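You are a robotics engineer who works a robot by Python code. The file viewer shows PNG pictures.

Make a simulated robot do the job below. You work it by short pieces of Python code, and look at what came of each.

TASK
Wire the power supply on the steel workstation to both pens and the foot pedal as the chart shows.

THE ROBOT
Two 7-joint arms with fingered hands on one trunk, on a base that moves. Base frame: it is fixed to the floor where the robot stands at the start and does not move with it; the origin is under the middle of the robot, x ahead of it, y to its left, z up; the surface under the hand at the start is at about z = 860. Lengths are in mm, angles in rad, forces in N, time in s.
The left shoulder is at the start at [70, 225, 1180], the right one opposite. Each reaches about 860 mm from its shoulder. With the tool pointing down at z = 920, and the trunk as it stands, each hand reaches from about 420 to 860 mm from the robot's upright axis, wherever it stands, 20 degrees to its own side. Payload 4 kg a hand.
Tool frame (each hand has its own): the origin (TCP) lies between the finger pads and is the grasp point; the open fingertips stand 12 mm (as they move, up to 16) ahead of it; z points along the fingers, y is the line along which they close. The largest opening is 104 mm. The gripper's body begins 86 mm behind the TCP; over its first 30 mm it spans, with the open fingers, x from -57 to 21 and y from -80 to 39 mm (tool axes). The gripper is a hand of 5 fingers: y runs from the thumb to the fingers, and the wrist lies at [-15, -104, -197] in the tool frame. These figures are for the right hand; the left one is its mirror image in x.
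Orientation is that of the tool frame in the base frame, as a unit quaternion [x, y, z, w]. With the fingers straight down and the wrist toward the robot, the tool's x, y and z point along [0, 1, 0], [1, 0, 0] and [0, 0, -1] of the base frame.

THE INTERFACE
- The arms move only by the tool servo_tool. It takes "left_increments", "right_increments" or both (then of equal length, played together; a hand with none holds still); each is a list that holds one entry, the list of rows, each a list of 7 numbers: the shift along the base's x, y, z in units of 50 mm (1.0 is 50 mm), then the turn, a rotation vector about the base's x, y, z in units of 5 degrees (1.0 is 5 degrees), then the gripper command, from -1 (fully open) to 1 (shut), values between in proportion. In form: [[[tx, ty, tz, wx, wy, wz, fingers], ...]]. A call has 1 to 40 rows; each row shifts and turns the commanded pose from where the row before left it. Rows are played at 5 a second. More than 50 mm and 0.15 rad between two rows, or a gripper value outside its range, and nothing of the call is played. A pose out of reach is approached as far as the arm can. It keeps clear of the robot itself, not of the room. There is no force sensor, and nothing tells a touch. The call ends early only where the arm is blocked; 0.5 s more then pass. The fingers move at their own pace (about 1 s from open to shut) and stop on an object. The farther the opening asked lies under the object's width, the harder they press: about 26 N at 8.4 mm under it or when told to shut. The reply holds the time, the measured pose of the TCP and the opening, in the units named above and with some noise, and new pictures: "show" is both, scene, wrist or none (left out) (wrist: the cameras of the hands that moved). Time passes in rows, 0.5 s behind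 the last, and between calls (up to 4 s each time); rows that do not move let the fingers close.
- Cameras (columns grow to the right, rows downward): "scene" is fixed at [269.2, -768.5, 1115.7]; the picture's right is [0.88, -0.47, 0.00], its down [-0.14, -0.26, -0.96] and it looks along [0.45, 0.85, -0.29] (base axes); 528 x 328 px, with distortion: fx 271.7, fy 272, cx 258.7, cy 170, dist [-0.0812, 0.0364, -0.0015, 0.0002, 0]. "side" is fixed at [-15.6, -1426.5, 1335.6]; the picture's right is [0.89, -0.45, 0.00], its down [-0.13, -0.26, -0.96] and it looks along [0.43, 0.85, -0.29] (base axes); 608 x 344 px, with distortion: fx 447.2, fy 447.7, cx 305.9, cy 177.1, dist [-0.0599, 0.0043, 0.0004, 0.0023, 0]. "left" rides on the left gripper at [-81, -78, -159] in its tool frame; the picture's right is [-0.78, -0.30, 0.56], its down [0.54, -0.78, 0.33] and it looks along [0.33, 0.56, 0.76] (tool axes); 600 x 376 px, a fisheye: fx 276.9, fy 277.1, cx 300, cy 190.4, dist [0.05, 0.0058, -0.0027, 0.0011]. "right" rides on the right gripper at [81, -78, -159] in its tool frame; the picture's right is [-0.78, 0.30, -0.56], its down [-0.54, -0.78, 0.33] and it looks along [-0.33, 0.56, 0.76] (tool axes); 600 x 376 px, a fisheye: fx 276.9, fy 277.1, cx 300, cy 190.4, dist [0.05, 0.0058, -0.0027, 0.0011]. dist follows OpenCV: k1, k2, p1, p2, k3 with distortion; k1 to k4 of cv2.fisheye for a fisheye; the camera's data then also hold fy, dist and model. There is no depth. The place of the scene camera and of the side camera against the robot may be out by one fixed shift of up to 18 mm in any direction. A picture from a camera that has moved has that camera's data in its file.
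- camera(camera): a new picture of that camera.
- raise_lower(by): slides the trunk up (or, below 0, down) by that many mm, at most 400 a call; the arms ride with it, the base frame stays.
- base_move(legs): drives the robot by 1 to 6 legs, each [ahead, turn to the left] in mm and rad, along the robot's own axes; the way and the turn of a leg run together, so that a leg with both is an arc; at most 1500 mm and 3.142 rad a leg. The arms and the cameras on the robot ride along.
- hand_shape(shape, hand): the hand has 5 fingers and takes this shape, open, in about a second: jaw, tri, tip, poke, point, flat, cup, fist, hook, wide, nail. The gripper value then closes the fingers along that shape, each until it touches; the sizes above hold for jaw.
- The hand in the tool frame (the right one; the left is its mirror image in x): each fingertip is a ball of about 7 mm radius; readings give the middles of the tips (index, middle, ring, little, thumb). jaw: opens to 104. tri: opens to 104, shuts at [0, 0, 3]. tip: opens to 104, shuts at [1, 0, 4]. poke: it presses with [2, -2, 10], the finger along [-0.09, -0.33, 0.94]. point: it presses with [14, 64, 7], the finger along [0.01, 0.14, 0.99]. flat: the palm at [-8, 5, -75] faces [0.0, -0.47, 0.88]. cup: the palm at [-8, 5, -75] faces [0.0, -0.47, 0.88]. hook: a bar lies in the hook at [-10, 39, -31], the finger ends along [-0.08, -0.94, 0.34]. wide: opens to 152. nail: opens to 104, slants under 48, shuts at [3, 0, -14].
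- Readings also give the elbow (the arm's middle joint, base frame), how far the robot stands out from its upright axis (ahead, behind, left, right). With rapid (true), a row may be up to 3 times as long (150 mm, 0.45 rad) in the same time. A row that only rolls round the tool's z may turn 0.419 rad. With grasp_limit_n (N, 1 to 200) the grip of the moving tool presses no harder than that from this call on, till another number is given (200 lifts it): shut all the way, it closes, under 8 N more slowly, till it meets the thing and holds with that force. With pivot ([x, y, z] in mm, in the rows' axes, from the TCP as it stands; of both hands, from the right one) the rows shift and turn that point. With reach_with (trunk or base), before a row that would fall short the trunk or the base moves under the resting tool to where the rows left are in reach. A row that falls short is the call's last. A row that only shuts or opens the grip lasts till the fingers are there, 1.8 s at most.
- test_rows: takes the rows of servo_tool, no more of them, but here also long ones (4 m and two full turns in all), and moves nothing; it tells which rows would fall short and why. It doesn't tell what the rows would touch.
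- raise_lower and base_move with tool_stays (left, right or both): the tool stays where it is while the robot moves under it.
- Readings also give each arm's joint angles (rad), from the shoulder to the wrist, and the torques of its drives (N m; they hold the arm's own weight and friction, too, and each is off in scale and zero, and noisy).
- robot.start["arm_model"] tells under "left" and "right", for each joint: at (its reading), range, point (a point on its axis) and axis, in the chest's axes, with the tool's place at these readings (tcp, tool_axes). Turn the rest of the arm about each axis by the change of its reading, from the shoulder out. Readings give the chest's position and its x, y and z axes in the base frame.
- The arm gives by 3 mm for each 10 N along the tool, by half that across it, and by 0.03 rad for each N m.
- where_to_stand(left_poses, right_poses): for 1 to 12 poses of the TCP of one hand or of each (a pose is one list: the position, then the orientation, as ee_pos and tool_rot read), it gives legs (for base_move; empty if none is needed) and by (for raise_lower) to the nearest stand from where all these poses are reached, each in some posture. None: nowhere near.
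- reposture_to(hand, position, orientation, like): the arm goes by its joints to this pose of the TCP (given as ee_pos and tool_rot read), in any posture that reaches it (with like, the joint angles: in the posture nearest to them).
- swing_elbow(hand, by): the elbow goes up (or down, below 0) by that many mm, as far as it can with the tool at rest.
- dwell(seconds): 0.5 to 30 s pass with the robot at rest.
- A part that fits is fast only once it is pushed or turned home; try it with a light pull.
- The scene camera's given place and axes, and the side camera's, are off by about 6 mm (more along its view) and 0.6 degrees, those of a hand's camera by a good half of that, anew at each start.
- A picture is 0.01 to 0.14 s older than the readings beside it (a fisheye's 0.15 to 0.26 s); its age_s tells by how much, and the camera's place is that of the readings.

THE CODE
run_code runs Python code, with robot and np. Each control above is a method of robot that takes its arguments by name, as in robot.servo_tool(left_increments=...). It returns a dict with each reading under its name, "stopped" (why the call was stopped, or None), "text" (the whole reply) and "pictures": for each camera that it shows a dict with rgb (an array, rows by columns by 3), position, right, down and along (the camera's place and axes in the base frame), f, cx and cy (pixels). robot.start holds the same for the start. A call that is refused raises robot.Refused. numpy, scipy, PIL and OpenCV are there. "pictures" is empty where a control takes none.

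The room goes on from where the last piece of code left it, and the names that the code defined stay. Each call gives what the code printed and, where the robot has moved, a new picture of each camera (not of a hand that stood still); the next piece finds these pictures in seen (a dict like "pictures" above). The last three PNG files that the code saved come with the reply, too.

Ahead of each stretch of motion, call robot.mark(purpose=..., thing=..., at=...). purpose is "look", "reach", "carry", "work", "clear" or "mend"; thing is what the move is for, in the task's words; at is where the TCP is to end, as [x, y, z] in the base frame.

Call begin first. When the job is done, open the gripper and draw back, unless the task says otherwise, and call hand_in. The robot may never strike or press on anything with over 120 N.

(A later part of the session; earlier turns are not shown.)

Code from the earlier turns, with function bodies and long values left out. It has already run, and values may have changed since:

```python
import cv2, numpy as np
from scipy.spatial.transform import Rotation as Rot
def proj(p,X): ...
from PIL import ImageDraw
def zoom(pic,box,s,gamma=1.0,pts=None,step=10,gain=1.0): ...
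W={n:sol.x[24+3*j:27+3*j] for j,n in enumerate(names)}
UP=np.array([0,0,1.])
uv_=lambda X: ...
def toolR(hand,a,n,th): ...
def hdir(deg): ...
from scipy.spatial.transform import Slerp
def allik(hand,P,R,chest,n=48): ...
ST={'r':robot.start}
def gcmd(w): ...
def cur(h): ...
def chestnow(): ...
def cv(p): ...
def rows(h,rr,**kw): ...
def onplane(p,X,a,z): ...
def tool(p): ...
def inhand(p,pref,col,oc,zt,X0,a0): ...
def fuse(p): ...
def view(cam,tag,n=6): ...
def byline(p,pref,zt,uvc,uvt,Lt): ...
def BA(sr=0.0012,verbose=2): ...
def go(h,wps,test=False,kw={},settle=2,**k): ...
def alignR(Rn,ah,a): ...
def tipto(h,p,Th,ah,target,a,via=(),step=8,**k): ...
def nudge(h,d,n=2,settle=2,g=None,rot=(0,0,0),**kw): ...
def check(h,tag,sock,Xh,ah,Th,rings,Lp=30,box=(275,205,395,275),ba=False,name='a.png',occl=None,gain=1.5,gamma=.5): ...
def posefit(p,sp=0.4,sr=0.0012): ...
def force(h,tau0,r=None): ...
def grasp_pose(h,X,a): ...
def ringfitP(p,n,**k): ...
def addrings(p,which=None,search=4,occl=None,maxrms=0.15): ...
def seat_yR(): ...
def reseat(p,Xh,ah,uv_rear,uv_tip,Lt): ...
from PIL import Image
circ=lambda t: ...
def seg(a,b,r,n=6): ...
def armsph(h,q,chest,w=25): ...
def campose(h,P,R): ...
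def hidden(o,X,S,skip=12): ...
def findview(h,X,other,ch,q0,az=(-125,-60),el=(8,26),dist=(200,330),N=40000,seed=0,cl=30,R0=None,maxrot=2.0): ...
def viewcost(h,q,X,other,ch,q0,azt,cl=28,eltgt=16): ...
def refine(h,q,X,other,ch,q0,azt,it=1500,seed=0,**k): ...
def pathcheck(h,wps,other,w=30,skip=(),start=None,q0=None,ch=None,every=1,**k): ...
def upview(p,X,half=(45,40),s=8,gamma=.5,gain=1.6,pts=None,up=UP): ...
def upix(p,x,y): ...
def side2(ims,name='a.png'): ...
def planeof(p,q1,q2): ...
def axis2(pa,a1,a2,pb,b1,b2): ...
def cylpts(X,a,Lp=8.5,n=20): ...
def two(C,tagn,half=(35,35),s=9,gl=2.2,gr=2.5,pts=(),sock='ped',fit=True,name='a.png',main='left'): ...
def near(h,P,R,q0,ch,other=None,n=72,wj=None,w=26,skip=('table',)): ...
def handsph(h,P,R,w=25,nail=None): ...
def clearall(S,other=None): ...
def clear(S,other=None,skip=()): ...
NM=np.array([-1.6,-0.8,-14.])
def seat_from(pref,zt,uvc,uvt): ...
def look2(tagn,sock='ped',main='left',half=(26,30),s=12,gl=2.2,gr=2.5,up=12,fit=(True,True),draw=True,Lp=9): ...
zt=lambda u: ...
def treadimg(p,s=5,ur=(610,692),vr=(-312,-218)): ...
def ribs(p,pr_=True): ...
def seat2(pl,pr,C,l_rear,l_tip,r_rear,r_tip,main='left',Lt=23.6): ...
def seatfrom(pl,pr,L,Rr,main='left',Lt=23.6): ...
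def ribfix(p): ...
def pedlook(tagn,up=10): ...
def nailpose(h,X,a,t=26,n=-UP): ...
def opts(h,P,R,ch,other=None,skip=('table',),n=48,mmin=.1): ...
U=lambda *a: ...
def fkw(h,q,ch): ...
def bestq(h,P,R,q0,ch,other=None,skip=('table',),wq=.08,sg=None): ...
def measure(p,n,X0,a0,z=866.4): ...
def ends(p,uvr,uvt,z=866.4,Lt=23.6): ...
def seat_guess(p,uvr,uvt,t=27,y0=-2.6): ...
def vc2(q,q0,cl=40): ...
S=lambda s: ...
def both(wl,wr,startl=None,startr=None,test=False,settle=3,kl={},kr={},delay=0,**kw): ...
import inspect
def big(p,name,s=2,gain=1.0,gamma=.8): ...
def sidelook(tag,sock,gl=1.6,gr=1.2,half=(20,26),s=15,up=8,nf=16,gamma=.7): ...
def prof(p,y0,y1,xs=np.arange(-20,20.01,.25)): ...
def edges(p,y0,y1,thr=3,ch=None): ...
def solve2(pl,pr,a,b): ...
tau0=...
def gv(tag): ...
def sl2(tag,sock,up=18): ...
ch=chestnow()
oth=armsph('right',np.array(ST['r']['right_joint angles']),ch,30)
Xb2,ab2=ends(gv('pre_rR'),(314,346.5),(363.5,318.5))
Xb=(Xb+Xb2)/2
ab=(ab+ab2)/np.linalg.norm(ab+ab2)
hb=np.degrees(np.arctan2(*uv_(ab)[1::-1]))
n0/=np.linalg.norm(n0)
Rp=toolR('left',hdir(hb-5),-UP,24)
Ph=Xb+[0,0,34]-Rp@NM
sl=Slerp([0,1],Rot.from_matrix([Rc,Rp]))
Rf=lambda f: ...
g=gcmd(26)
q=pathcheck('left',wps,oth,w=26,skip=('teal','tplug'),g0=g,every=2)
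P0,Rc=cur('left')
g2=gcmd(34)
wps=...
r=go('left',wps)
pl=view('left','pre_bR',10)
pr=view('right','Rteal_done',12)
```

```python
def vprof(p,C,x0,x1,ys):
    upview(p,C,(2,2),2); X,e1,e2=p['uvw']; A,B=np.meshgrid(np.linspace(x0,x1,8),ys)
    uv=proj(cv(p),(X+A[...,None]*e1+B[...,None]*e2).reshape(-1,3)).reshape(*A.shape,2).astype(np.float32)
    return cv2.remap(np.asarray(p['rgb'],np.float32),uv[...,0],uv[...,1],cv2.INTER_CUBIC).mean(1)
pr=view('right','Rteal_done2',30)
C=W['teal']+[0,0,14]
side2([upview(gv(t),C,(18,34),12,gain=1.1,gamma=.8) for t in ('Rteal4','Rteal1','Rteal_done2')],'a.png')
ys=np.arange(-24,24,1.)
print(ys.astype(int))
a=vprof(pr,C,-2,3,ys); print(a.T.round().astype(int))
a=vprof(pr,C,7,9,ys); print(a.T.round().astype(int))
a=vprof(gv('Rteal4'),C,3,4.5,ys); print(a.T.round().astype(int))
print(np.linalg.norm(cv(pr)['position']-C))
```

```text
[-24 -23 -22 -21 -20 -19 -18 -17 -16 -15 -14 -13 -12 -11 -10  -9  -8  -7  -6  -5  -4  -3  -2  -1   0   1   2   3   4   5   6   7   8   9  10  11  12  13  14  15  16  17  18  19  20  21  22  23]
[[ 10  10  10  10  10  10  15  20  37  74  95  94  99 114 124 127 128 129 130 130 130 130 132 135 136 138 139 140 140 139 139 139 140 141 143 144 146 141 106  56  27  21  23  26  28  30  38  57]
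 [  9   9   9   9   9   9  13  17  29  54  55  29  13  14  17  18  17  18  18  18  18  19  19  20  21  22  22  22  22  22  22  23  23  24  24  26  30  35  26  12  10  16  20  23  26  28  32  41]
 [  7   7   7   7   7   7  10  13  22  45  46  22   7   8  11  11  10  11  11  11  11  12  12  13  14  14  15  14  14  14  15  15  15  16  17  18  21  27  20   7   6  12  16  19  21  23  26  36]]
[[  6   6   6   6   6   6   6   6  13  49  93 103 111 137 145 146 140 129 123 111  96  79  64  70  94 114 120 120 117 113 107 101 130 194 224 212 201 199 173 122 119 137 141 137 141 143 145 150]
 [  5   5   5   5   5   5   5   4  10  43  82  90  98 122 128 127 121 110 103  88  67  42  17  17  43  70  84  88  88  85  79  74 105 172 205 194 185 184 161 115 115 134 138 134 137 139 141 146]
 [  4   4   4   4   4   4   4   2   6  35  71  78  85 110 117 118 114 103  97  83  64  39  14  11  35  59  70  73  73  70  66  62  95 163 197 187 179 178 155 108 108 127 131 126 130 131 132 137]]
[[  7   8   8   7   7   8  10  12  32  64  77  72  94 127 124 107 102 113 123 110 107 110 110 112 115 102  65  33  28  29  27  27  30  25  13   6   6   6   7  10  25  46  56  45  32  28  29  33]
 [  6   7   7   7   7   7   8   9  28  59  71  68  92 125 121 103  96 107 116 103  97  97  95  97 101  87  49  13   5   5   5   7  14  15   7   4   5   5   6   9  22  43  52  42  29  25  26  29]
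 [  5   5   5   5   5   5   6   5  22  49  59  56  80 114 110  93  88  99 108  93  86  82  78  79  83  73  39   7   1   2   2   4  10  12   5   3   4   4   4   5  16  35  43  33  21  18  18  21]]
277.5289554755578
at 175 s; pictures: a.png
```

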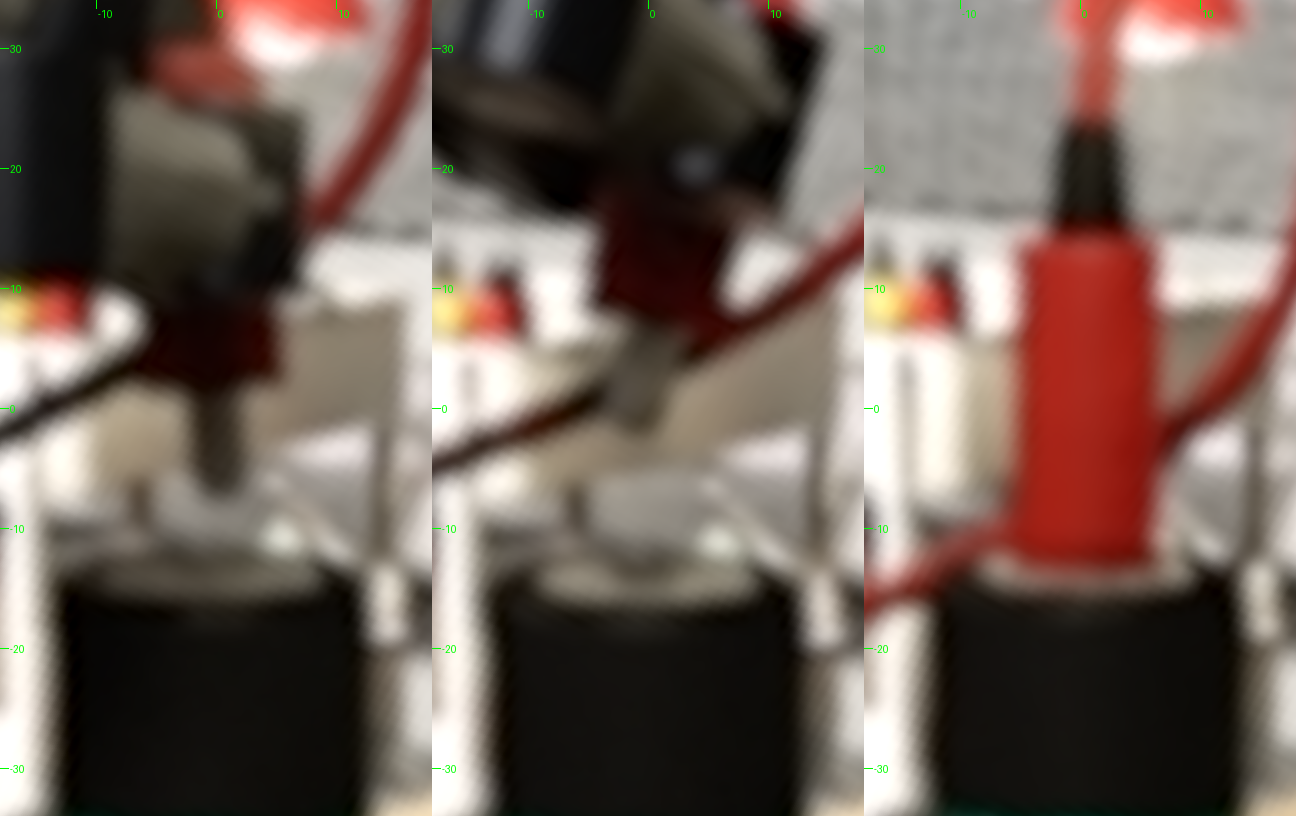

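```python
pl=view('left','pre_bR2',16)
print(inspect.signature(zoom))
def crop(p,c,hw=(50,35),s=10,gain=1,gamma=1.,pts=None,name='a.png'):
    a=255*np.clip(np.asarray(p['rgb'],float)*gain/255,0,1)**gamma
    x0,y0=int(c[0]-hw[0]),int(c[1]-hw[1]); im=Image.fromarray(a.astype(np.uint8)).crop((x0,y0,x0+2*hw[0],y0+2*hw[1])).resize((2*hw[0]*s,2*hw[1]*s),Image.BICUBIC); dr=ImageDraw.Draw(im)
    for x in range((x0//10+1)*10,x0+2*hw[0],10): X=(x-x0+.5)*s; dr.line([X,0,X,8],fill=(0,200,0)); dr.text((X+2,8),str(x),fill=(0,200,0))
    for y in range((y0//10+1)*10,y0+2*hw[1],10): Y=(y-y0+.5)*s; dr.line([0,Y,8,Y],fill=(0,200,0)); dr.text((10,Y-5),str(y),fill=(0,200,0))
    if pts is not None:
        for u,v in proj(cv(p),np.array(pts)): X=(u-x0+.5)*s;Y=(v-y0+.5)*s; dr.ellipse([X-2,Y-2,X+2,Y+2],outline=(255,0,255))
    im.save(name)
crop(pl,(305,245),(55,40),gamma=1.5)
```

```text
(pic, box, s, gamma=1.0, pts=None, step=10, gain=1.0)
at 175 s; pictures: a.png
```

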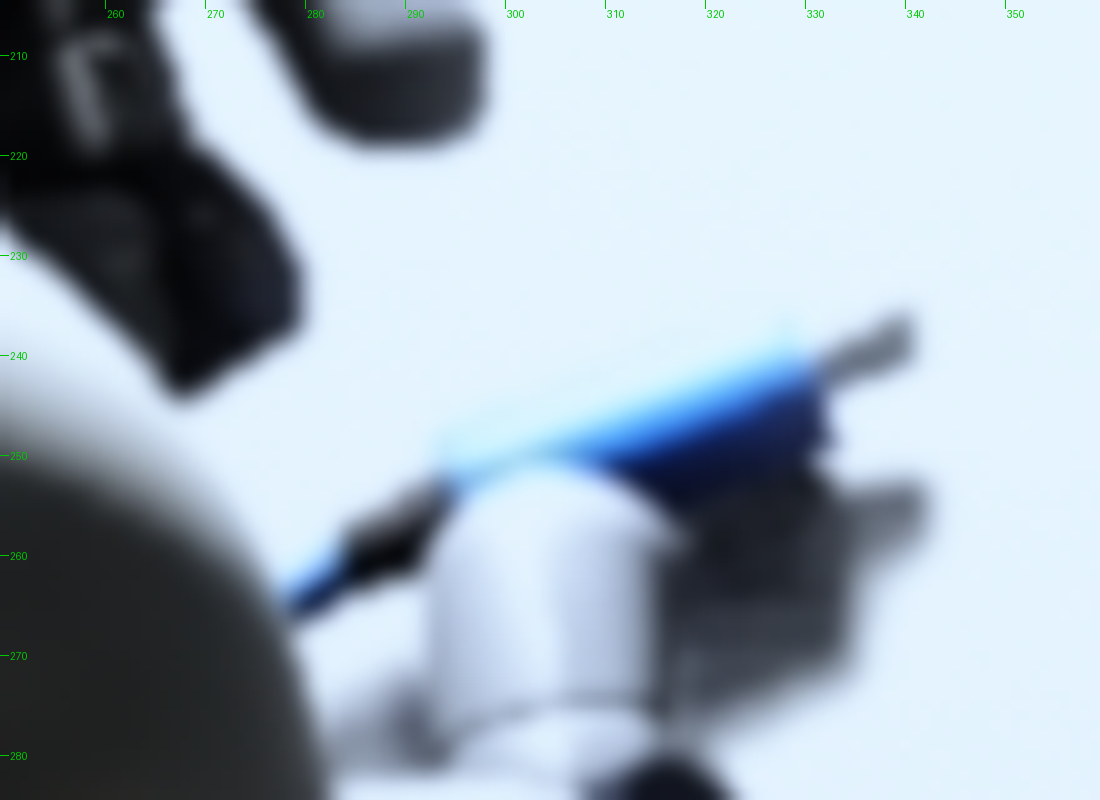

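```python
Xb,ab=ends(pl,(294.3,255.5),(340.8,238.3))
hb=np.degrees(np.arctan2(*uv_(ab)[1::-1]))
Pt,Rt=tool(pl); print('hand heading',np.degrees(np.arctan2(*uv_(-Rt[:,0])[1::-1])), 'mid',uv_(Pt+Rt@NM))
for t in ('pre_rR','at_rR','at_rR2','hold_rR','lift_rR','nail2','nail3','nail4','nail5','nail6'):
    v=gv(t); P,R=tool(v); print(t,uv_(P+R@NM).round(1))
for t in ('at_rR2','hold_rR','lift_rR','nail4','nail5','nail6'):
    crop(gv(t),(300,235),(45,35),s=5,name='t_%s.png'%t)
ims=[Image.open('t_%s.png'%t) for t in ('at_rR2','hold_rR','lift_rR','nail4','nail5','nail6')]
im=Image.new('RGB',(1350,700))
for i,x in enumerate(ims): im.paste(x,(450*(i%3),350*(i//3)))
im.save('a.png')
import os
for t in ('at_rR2','hold_rR','lift_rR','nail4','nail5','nail6'): os.remove('t_%s.png'%t)
```

```text
[587.7 139.  866.4] heading 79.6 len 37.6
hand heading 79.97885281769713 mid [587.89 132.58 901.2 ]
pre_rR [524.3 148.1 895.9]
at_rR [525.6 146.1 870.4]
at_rR2 [525.5 144.7 867.3]
hold_rR [525.3 145.2 868.3]
lift_rR [531.9 143.9 894.2]
nail2 [ 748.7 -395.   872. ]
nail3 [ 750.8 -394.9  868.7]
nail4 [ 751.3 -396.6  867.5]
nail5 [ 751.1 -396.3  867.2]
nail6 [ 747.4 -395.4  883.8]
at 175 s; pictures: a.png
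```

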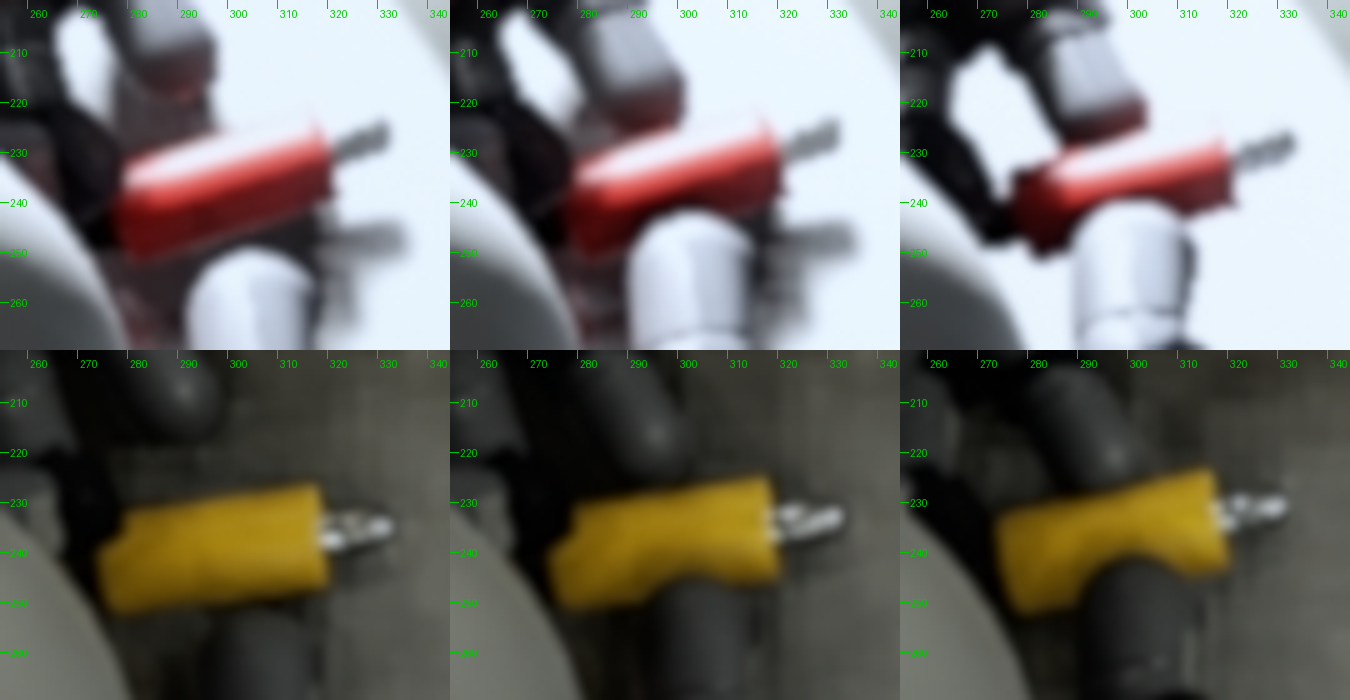

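```python
Rp=toolR('left',hdir(80.5),-UP,24); Pa=Xb+[0,0,4.2]-Rp@NM
robot.mark(purpose='reach',thing='blue cord short plug',at=[float(x) for x in Pa-[0,0,3]])
r=go('left',[(Pa+[0,0,10],Rp,None,12),(Pa,Rp,None,7)],start=(Pt,Rt))
tau0=np.array(ST['r']['left_joint torques'])
pl=view('left','at_bR',12); Pt,Rt=tool(pl); print(uv_(Pt+Rt@NM)); crop(pl,(300,235),(50,40),gamma=1.5)
```

```text
left uv [588.02 142.51 856.4 ] w 25.5 q [ 1.62  1.44 -2.15  2.08 -1.4   1.74  1.23] elb [ 588.  297. 1173.] chest z 1181.8 t 176.4
  miss [ 0.41 -0.79 -0.76] [ 0.27  0.21 -0.05]
[587.9  137.02 870.3 ]
at 176 s; pictures: scene, left, side, a.png
```

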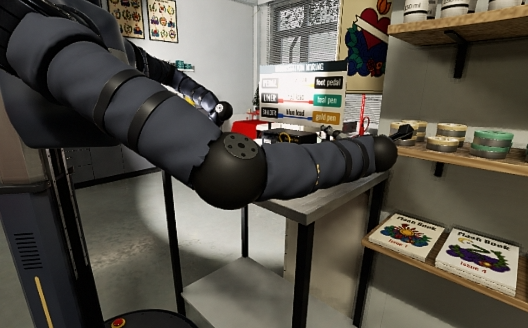

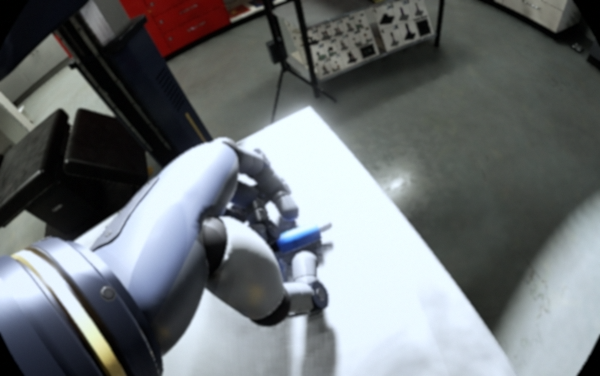

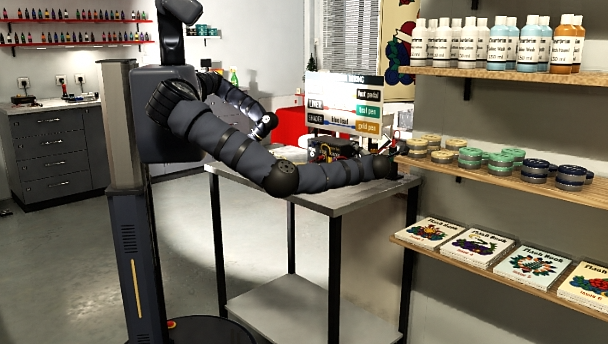

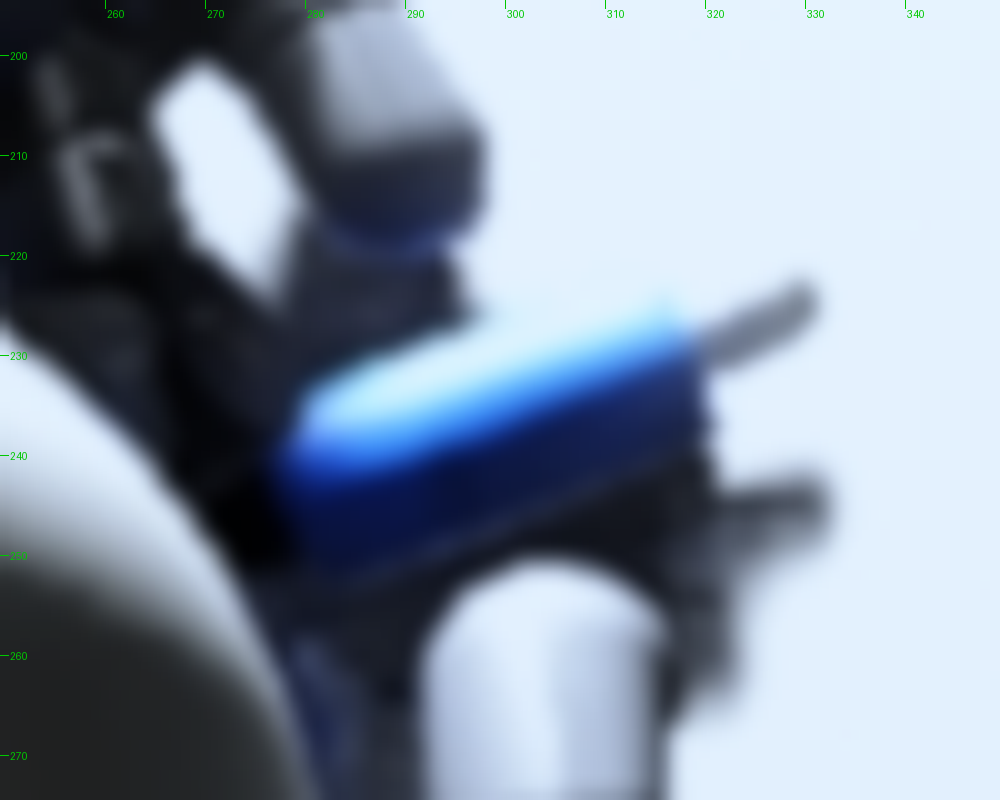

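```python
Xb,ab=ends(pl,(279.8,243),(330.8,224.3))
v=gv('at_rR2'); X_,a_=ends(v,(278.5,241.5),(332,226.5)); P,R=tool(v); print('red: in tool',(X_-P)@R,a_@R, uv_(X_-(P+R@NM)))
v=gv('nail4'); X_,a_=ends(v,(277,242),(333,234.5)); P,R=tool(v); print('yellow: in tool',(X_-P)@R,a_@R)
print('blue',(Xb-Pt)@Rt,ab@Rt,uv_(Xb-(Pt+Rt@NM)))
```

```text
[587.1 139.4 866.4] heading 80.1 len 35.9
[526.2 147.  866.4] heading 69.7 len 36.1
red: in tool [ -3.26  -0.8  -12.01] [-0.87 -0.05  0.49] [ 0.72  2.31 -0.93]
[ 749.  -396.5  866.4] heading -135.8 len 36.8
yellow: in tool [ -2.11  -2.85 -12.53] [-0.89 -0.24  0.39]
blue [-2.03  0.33 -9.53] [-0.91 -0.01  0.41] [-0.76  2.38 -3.9 ]
at 176 s; pictures: none, as the robot has not moved
```

```python
r=nudge('left',[-.5,1.2,-4.2],n=2,settle=1); print(r['stopped'],force('left',tau0))
pl=view('left','at_bR2',10); Pt,Rt=tool(pl); print(uv_(Pt+Rt@NM),pl['tips'][[0,4]].tolist()); crop(pl,(300,235),(50,40),s=8,gamma=1.5)
```

```text
left uv [585.09 143.51 853.9 ] w 25.3 q [ 1.61  1.43 -2.15  2.08 -1.41  1.73  1.23] elb [ 587.  295. 1172.] chest z 1181.9 t 177.1
None [-0.52 -0.   -4.19]
[586.23 138.52 867.34] [[-2.7, 19.9, -13.8], [-2.4, -21.3, -14.4]]
at 177 s; pictures: scene, left, side, a.png
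```

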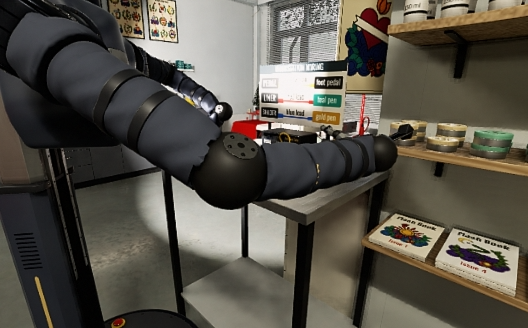

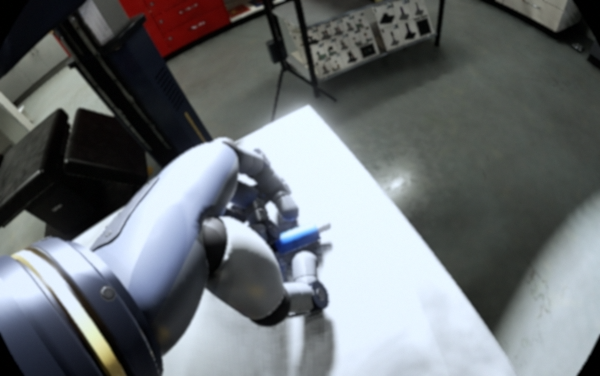

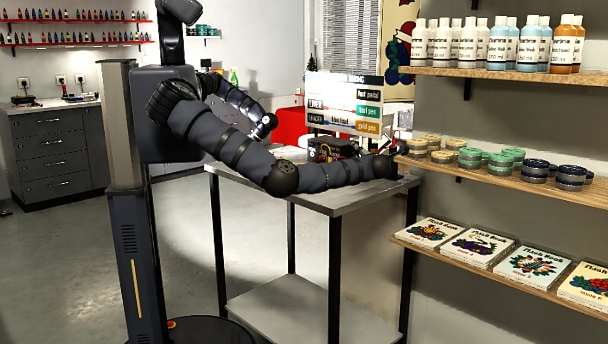

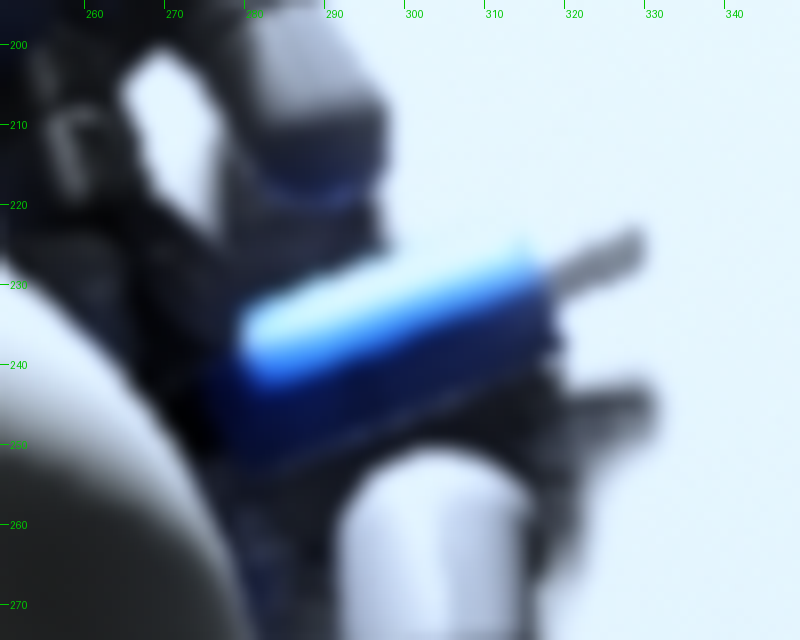

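```python
r=rows('left',[[0]*6+[1.]]*2,grasp_limit_n=5); print(r['stopped'])
pl=view('left','hold_bR',8); crop(pl,(300,235),(50,40),s=6,gamma=1.5,name='b.png'); print(pl['tips'][[0,4]].tolist())
if 5<r['left_grip_width']<14:
    P,R=cur('left'); robot.mark(purpose='carry',thing='blue cord plug to the gold pen',at=[float(x) for x in P+[0,0,28]])
    r=rows('left',[[0,0,6/50,0,0,0,1.]]*2)
    r=rows('left',[[0,0,8/50,0,0,0,1.]]*2+[[0]*6+[1.]],grasp_limit_n=18)
    pl=view('left','lift_bR',10); crop(pl,(300,235),(50,40),s=6,gamma=1.5,name='c.png'); print(pl['tips'][[0,4]].tolist())
    side2([Image.open('b.png'),Image.open('c.png')])
```

```text
left uv [585.12 143.61 853.7 ] w 10.5 q [ 1.61  1.43 -2.15  2.08 -1.41  1.73  1.23] elb [ 587.  295. 1172.] chest z 1181.8 t 178.0
None
[[-3.0, 10.4, -13.1], [-2.5, -15.0, -16.0]]
left uv [585.66 144.7  864.9 ] w 7.8 q [ 1.63  1.45 -2.13  2.1  -1.4   1.76  1.23] elb [ 582.  298. 1175.] chest z 1181.8 t 178.9
left uv [587.04 145.11 880.8 ] w 6.5 q [ 1.65  1.48 -2.1   2.12 -1.38  1.81  1.24] elb [ 579.  302. 1175.] chest z 1181.8 t 180.0
[[-3.2, 9.0, -12.5], [-2.2, -12.9, -15.9]]
at 180 s; pictures: scene, left, side, b.png, c.png, a.png
```

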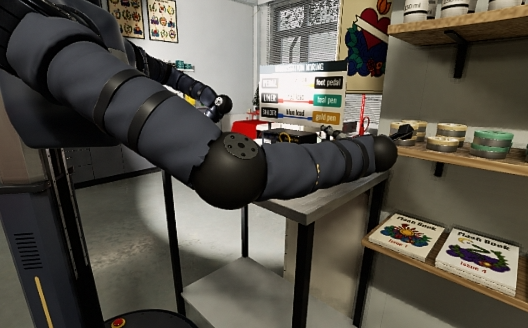

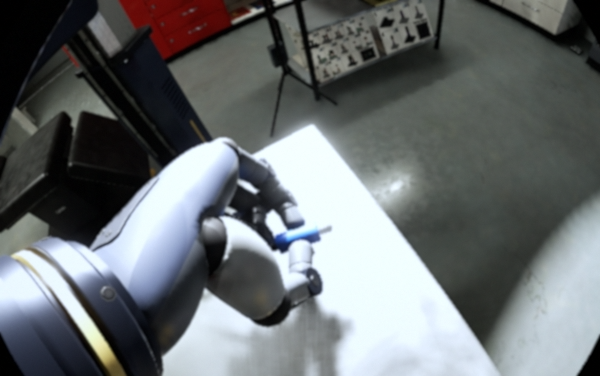

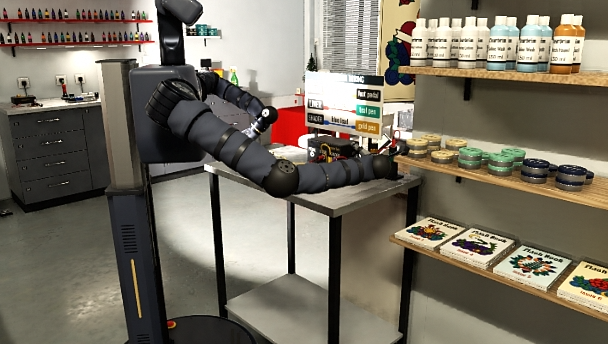

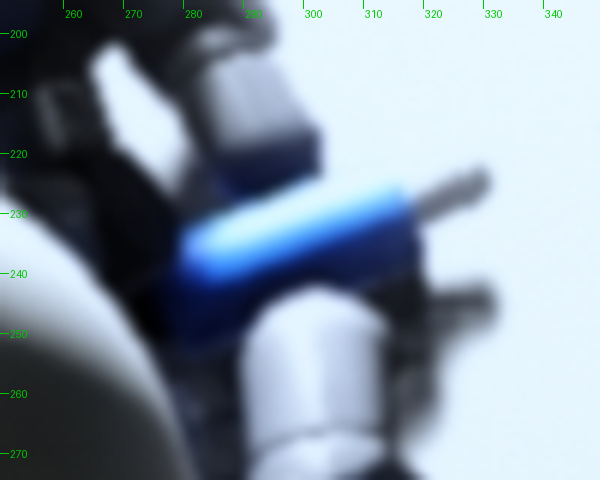

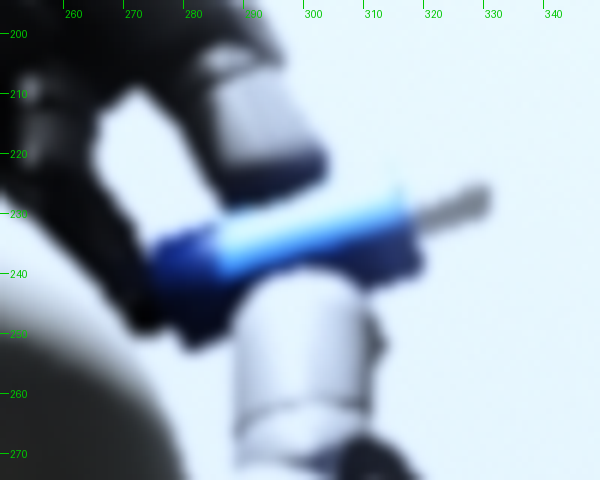

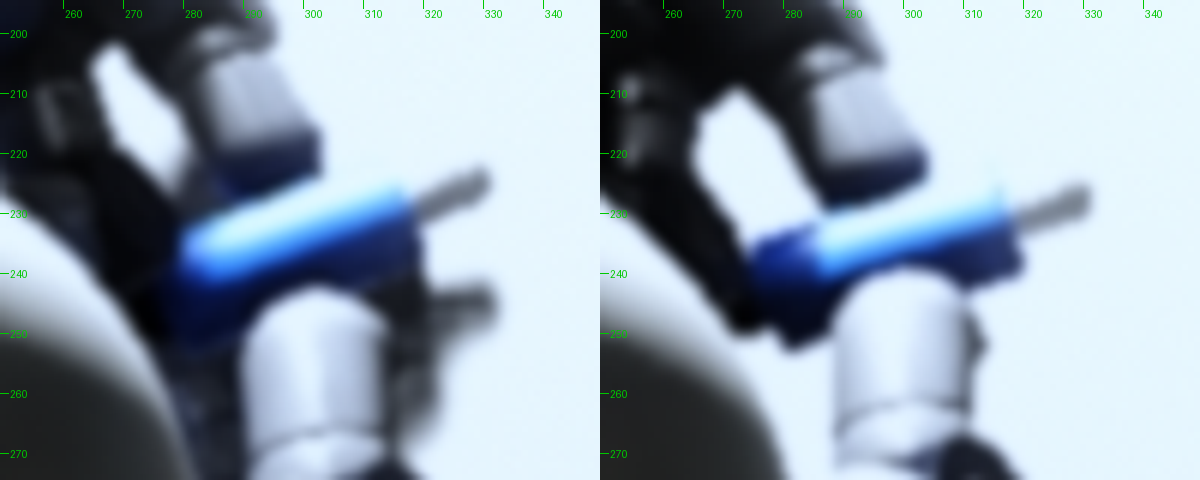

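```python
big(gv('after_ped'),'a.png',gain=1.3); pr=view('right','Rnow',10); big(pr,'b.png',gain=1.3)
ps=view('side','side_b',8); crop(ps,(335,150),(70,45),s=8,gain=1.4,gamma=.8,name='c.png')
```

```text
at 180 s; pictures: a.png, b.png, c.png
```

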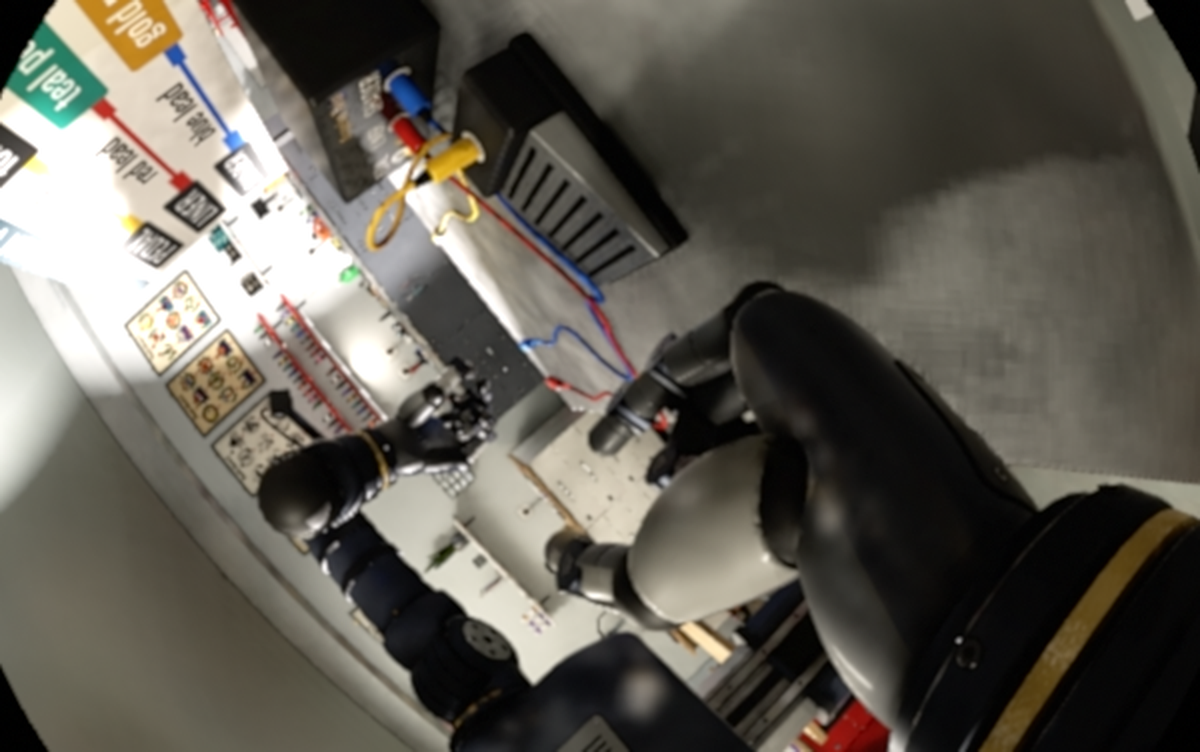

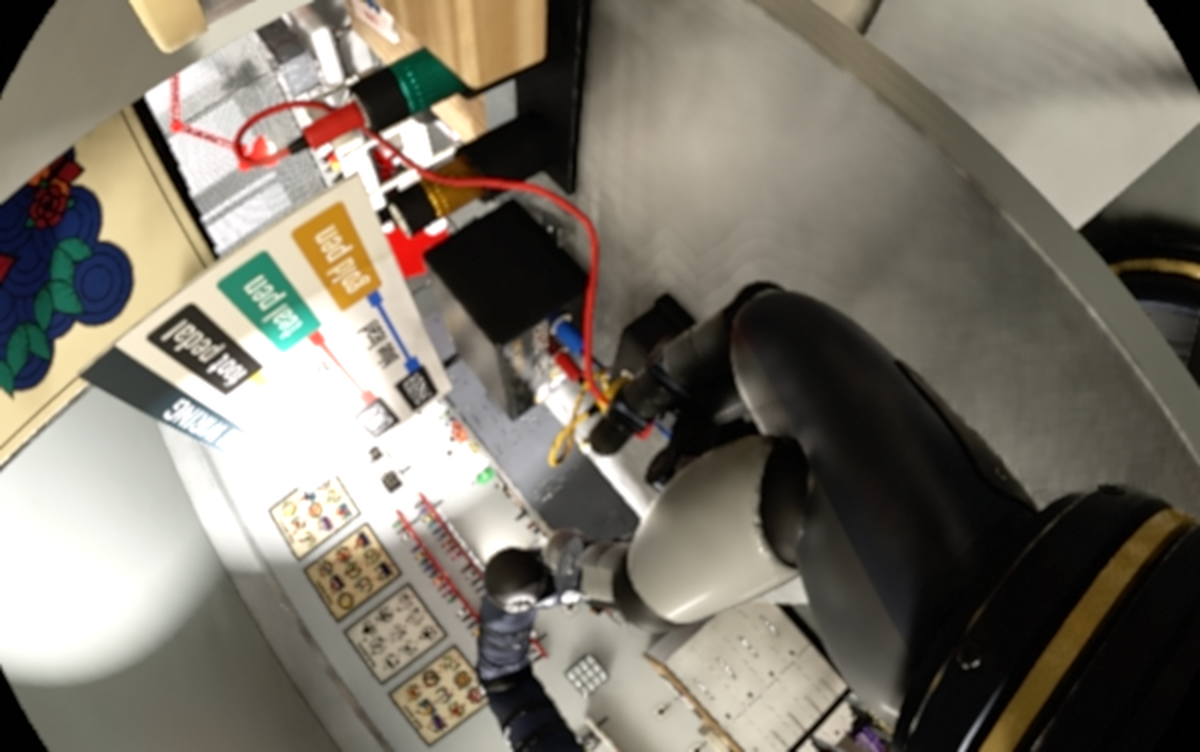

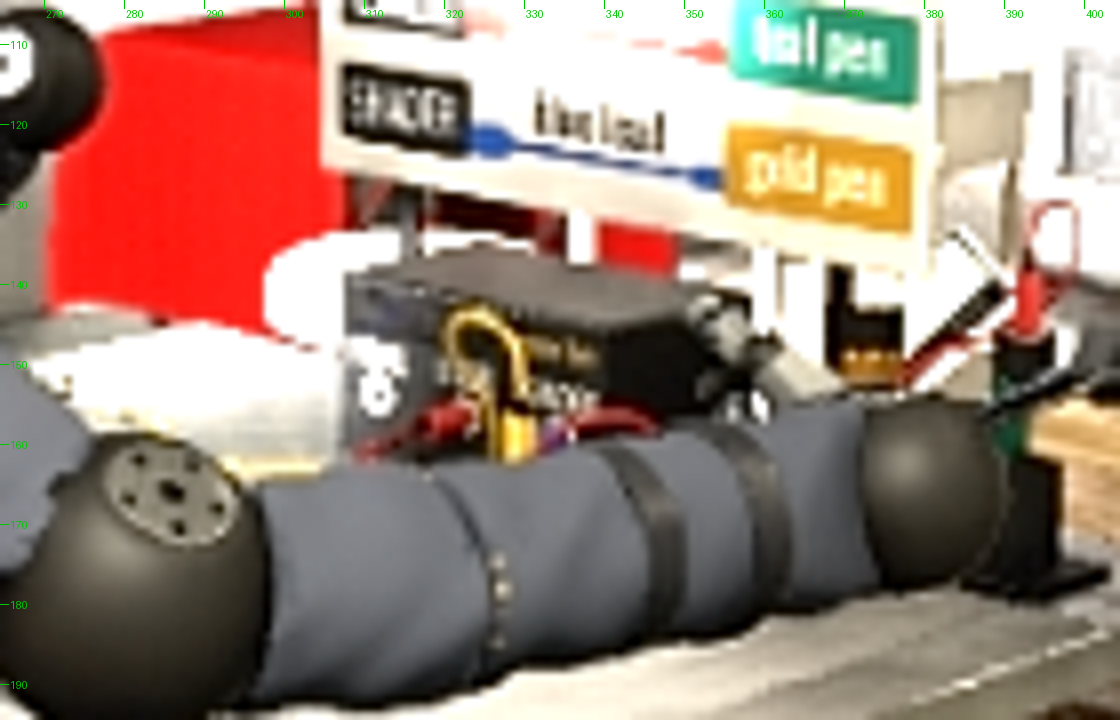

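```python
Xh,ah,Th=seat_guess(pl,(277.5,243.5),(331,227.5),t=19,y0=-1.5); print(Xh,ah,Th)
for t in (10,14,24): print(t,seat_guess(pl,(277.5,243.5),(331,227.5),t=t,y0=-1.5))
Pt,Rt=tool(pl); ch=chestnow(); oth=armsph('right',np.array(ST['r']['right_joint angles']),ch,30)
Rg=alignR(toolR('left',-UP,hdir(-33.5),19),ah,-UP); Pg=W['gold']+[0,0,14]-Rg@Th
print(uv_(Rg[:,2]),clearall(handsph('left',Pg-[0,0,24],Rg,6),oth))
sl=Slerp([0,1],Rot.from_matrix([Rt,Rg])); Rf=lambda f:sl(f).as_matrix()
wps=[(U(603,132,912),Rf(.02),None,22),(U(670,70,982),Rf(.15),None,34),(U(750,-50,1055),Rf(.45),None,36),(U(800,-190,1085),Rf(.76),None,36),(U(842,-305,1060),Rf(.97),None,32),(Pg+[0,0,22],Rg,None,24),(Pg,Rg,None,12)]
go('left',wps,test=True,start=(Pt,Rt),astep=.1)
q=pathcheck('left',wps,oth,w=6,skip=('gold',),start=(Pt,Rt),astep=.1); print(q)
for o in sorted(allik('left',Pg,Rg,ch,48),key=lambda x:x[2][2])[::3]:
    print(round(o[0],2),o[1],uv_(o[2]).round())
```

```text
len 36.7
[ -1.16  -1.32 -12.37] [-0.94 -0.11  0.32] [-23.33  -3.95  -4.73]
len 38.2
10 (array([ -1.79,  -1.47, -12.34]), array([-0.97, -0.18,  0.17]), array([-24.67,  -5.66,  -8.31]))
len 37.4
14 (array([ -1.41,  -1.35, -12.31]), array([-0.96, -0.15,  0.24]), array([-24.05,  -4.87,  -6.66]))
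len 36.4
24 (array([ -1.15,  -1.35, -12.48]), array([-0.91, -0.07,  0.41]), array([-22.65,  -3.08,  -2.9 ]))
[ 0.77 -0.55 -0.32] {'table': np.float64(68.85293550917959), 'psu': np.float64(16.678786962159393), 'holder': np.float64(99.20006659421153), 'chart': np.float64(41.831430528416035), 'shelf': np.float64(136.88564293594987), 'shelf2': np.float64(234.11521231835874), 'wall': np.float64(101.41241698954421), 'pblock': np.float64(37.24013756797498), 'tread': np.float64(62.20023897834237), 'tread2': np.float64(93.2200905808231), 'yloop': np.float64(-5.478760524814298), 'gold': np.float64(2.039556840137948), 'teal': np.float64(50.0589820548173), 'goldh': np.float64(53.603974812241304), 'tealh': np.float64(76.0649673859847), 'yplug': np.float64(49.06898024330252), 'tplug': np.float64(54.26223509501776), 'arm': np.float64(113.62434242505239)}
30 every row is in reach
left fingertips at the last pose, as now bent (base frame): [[915.0, -97.0, 1011.0], [882.0, -72.0, 1035.0], [882.0, -68.0, 1052.0], [882.0, -65.0, 1065.0], [919.0, -76.0, 1010.0]]
[(0, 35, 'table', 0.17), (1, 53, 'table', 0.13), (2, 72, 'table', 0.14), (3, 92, 'table', 0.16), (4, 112, 'table', 0.18), (5, 109, 'chart', 0.17), (6, 100, 'chart', 0.16), (7, 94, 'chart', 0.15), (8, 89, 'chart', 0.15), (9, 87, 'chart', 0.15), (10, 86, 'chart', 0.15), (11, 86, 'chart', 0.16), (12, 87, 'chart', 0.17), (13, 89, 'chart', 0.19), (14, 91, 'chart', 0.21), (15, 92, 'chart', 0.24), (16, 95, 'chart', 0.27), (17, 95, 'chart', 0.31), (18, 88, 'chart', 0.4), (19, 80, 'chart', 0.49), (20, 73, 'chart', 0.57), (21, 65, 'chart', 0.65), (22, 45, 'yloop', 0.56), (23, 21, 'yloop', 0.49), (24, 3, 'yloop', 0.54), (25, -3, 'yloop', 0.57), (26, -5, 'yloop', 0.58), (27, -5, 'yloop', 0.59)]
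[ 1.62  0.8  -1.98  1.51 -1.37 -0.18  1.73]
0.5 [ 0.62  0.09  0.06  1.51  0.93 -1.04 -2.01] [539. -29. 926.]
0.41 [ 0.63  0.01  0.16  1.51 -2.27  1.11  1.07] [527. -52. 927.]
0.32 [ 0.65 -0.08  0.26  1.51  0.81 -1.18 -2.14] [515. -76. 931.]
0.67 [ 0.63  0.27 -0.14  1.51 -2.09  0.88  1.26] [566.  17. 935.]
0.76 [ 0.64  0.35 -0.24  1.51  1.1  -0.8  -1.82] [580.  38. 944.]
0.16 [ 0.71 -0.24  0.46  1.51 -2.48  1.3   0.86] [ 494. -122.  949.]
0.09 [ 0.75 -0.31  0.57  1.51  0.59 -1.36 -2.36] [ 486. -143.  962.]
0.92 [ 0.71  0.52 -0.46  1.51 -1.94  0.63  1.43] [607.  74. 972.]
0.99 [ 0.76  0.59 -0.59  1.51  1.25 -0.55 -1.65] [619.  89. 990.]
1.0 [ 0.83  0.66 -0.72  1.51 -1.85  0.46  1.55] [ 631.  102. 1011.]
1.0 [ 1.    0.77 -1.04  1.51  1.36 -0.28 -1.47] [ 652.  119. 1057.]
1.0 [ 1.11  0.81 -1.21  1.51 -1.77  0.19  1.75] [ 661.  123. 1082.]
0.97 [ 1.37  0.84 -1.6   1.51  0.28 -0.02 -0.11] [ 673.  121. 1134.]
0.59 [ 1.62  0.8  -1.98  1.51 -1.37 -0.18  1.73] [ 679.  108. 1185.]
0.42 [ 1.72  0.76 -2.15  1.51  1.78  0.27 -1.33] [ 679.   97. 1209.]
0.11 [ 1.89  0.64 -2.46  1.51 -1.29 -0.45  1.94] [ 674.   67. 1253.]
0.03 [ 1.93 -0.33  2.54  1.51  2.54  1.35 -0.44] [ 541. -189. 1278.]
at 180 s; pictures: scene, side
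```

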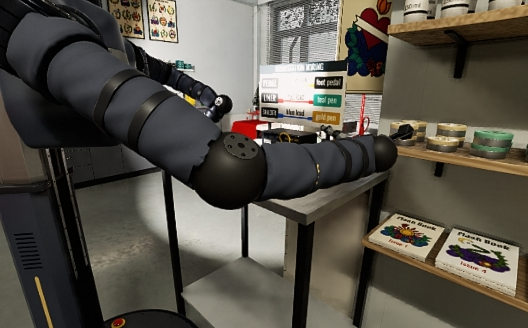

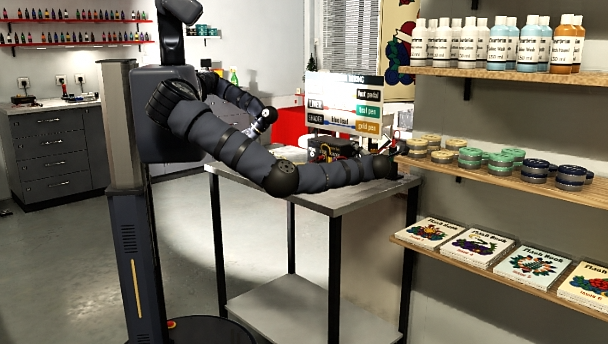

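```python
Rg=alignR(toolR('left',-UP,hdir(-34.5),19),ah,-UP); Pg=W['gold']+[0,0,14]-Rg@Th
sl=Slerp([0,1],Rot.from_matrix([Rt,Rg])); Rf=lambda f:sl(f).as_matrix()
wps=[(U(603,132,912),Rf(.02),None,22),(U(670,70,982),Rf(.15),None,34),(U(750,-50,1055),Rf(.45),None,36),(U(800,-190,1085),Rf(.76),None,36),(U(842,-305,1060),Rf(.97),None,32),(Pg+[0,0,22],Rg,None,24),(Pg,Rg,None,12)]
robot.mark(purpose='carry',thing='blue cord plug to the gold pen',at=[float(x) for x in Pg])
r=go('left',wps,start=(Pt,Rt),astep=.1); print(r['stopped'])
pl,pr=sl2('gold1','gold'); big(pl,'b.png',gain=1.4); big(pr,'c.png',gain=1.2)
```

```text
left uv [ 861.39 -360.89 1008.5 ] w 5.1 q [ 1.37  0.84 -1.59  1.5  -1.13  0.02  1.3 ] elb [ 673.  122. 1134.] chest z 1179.1 t 186.3
  miss [-2.51 -0.28  0.2 ] [-0.05  0.27 -0.24]
None
[[-3.8, 9.5, -13.1], [-3.0, -12.8, -15.5]]
at 186 s; pictures: scene, left, side, a.png, b.png, c.png
```

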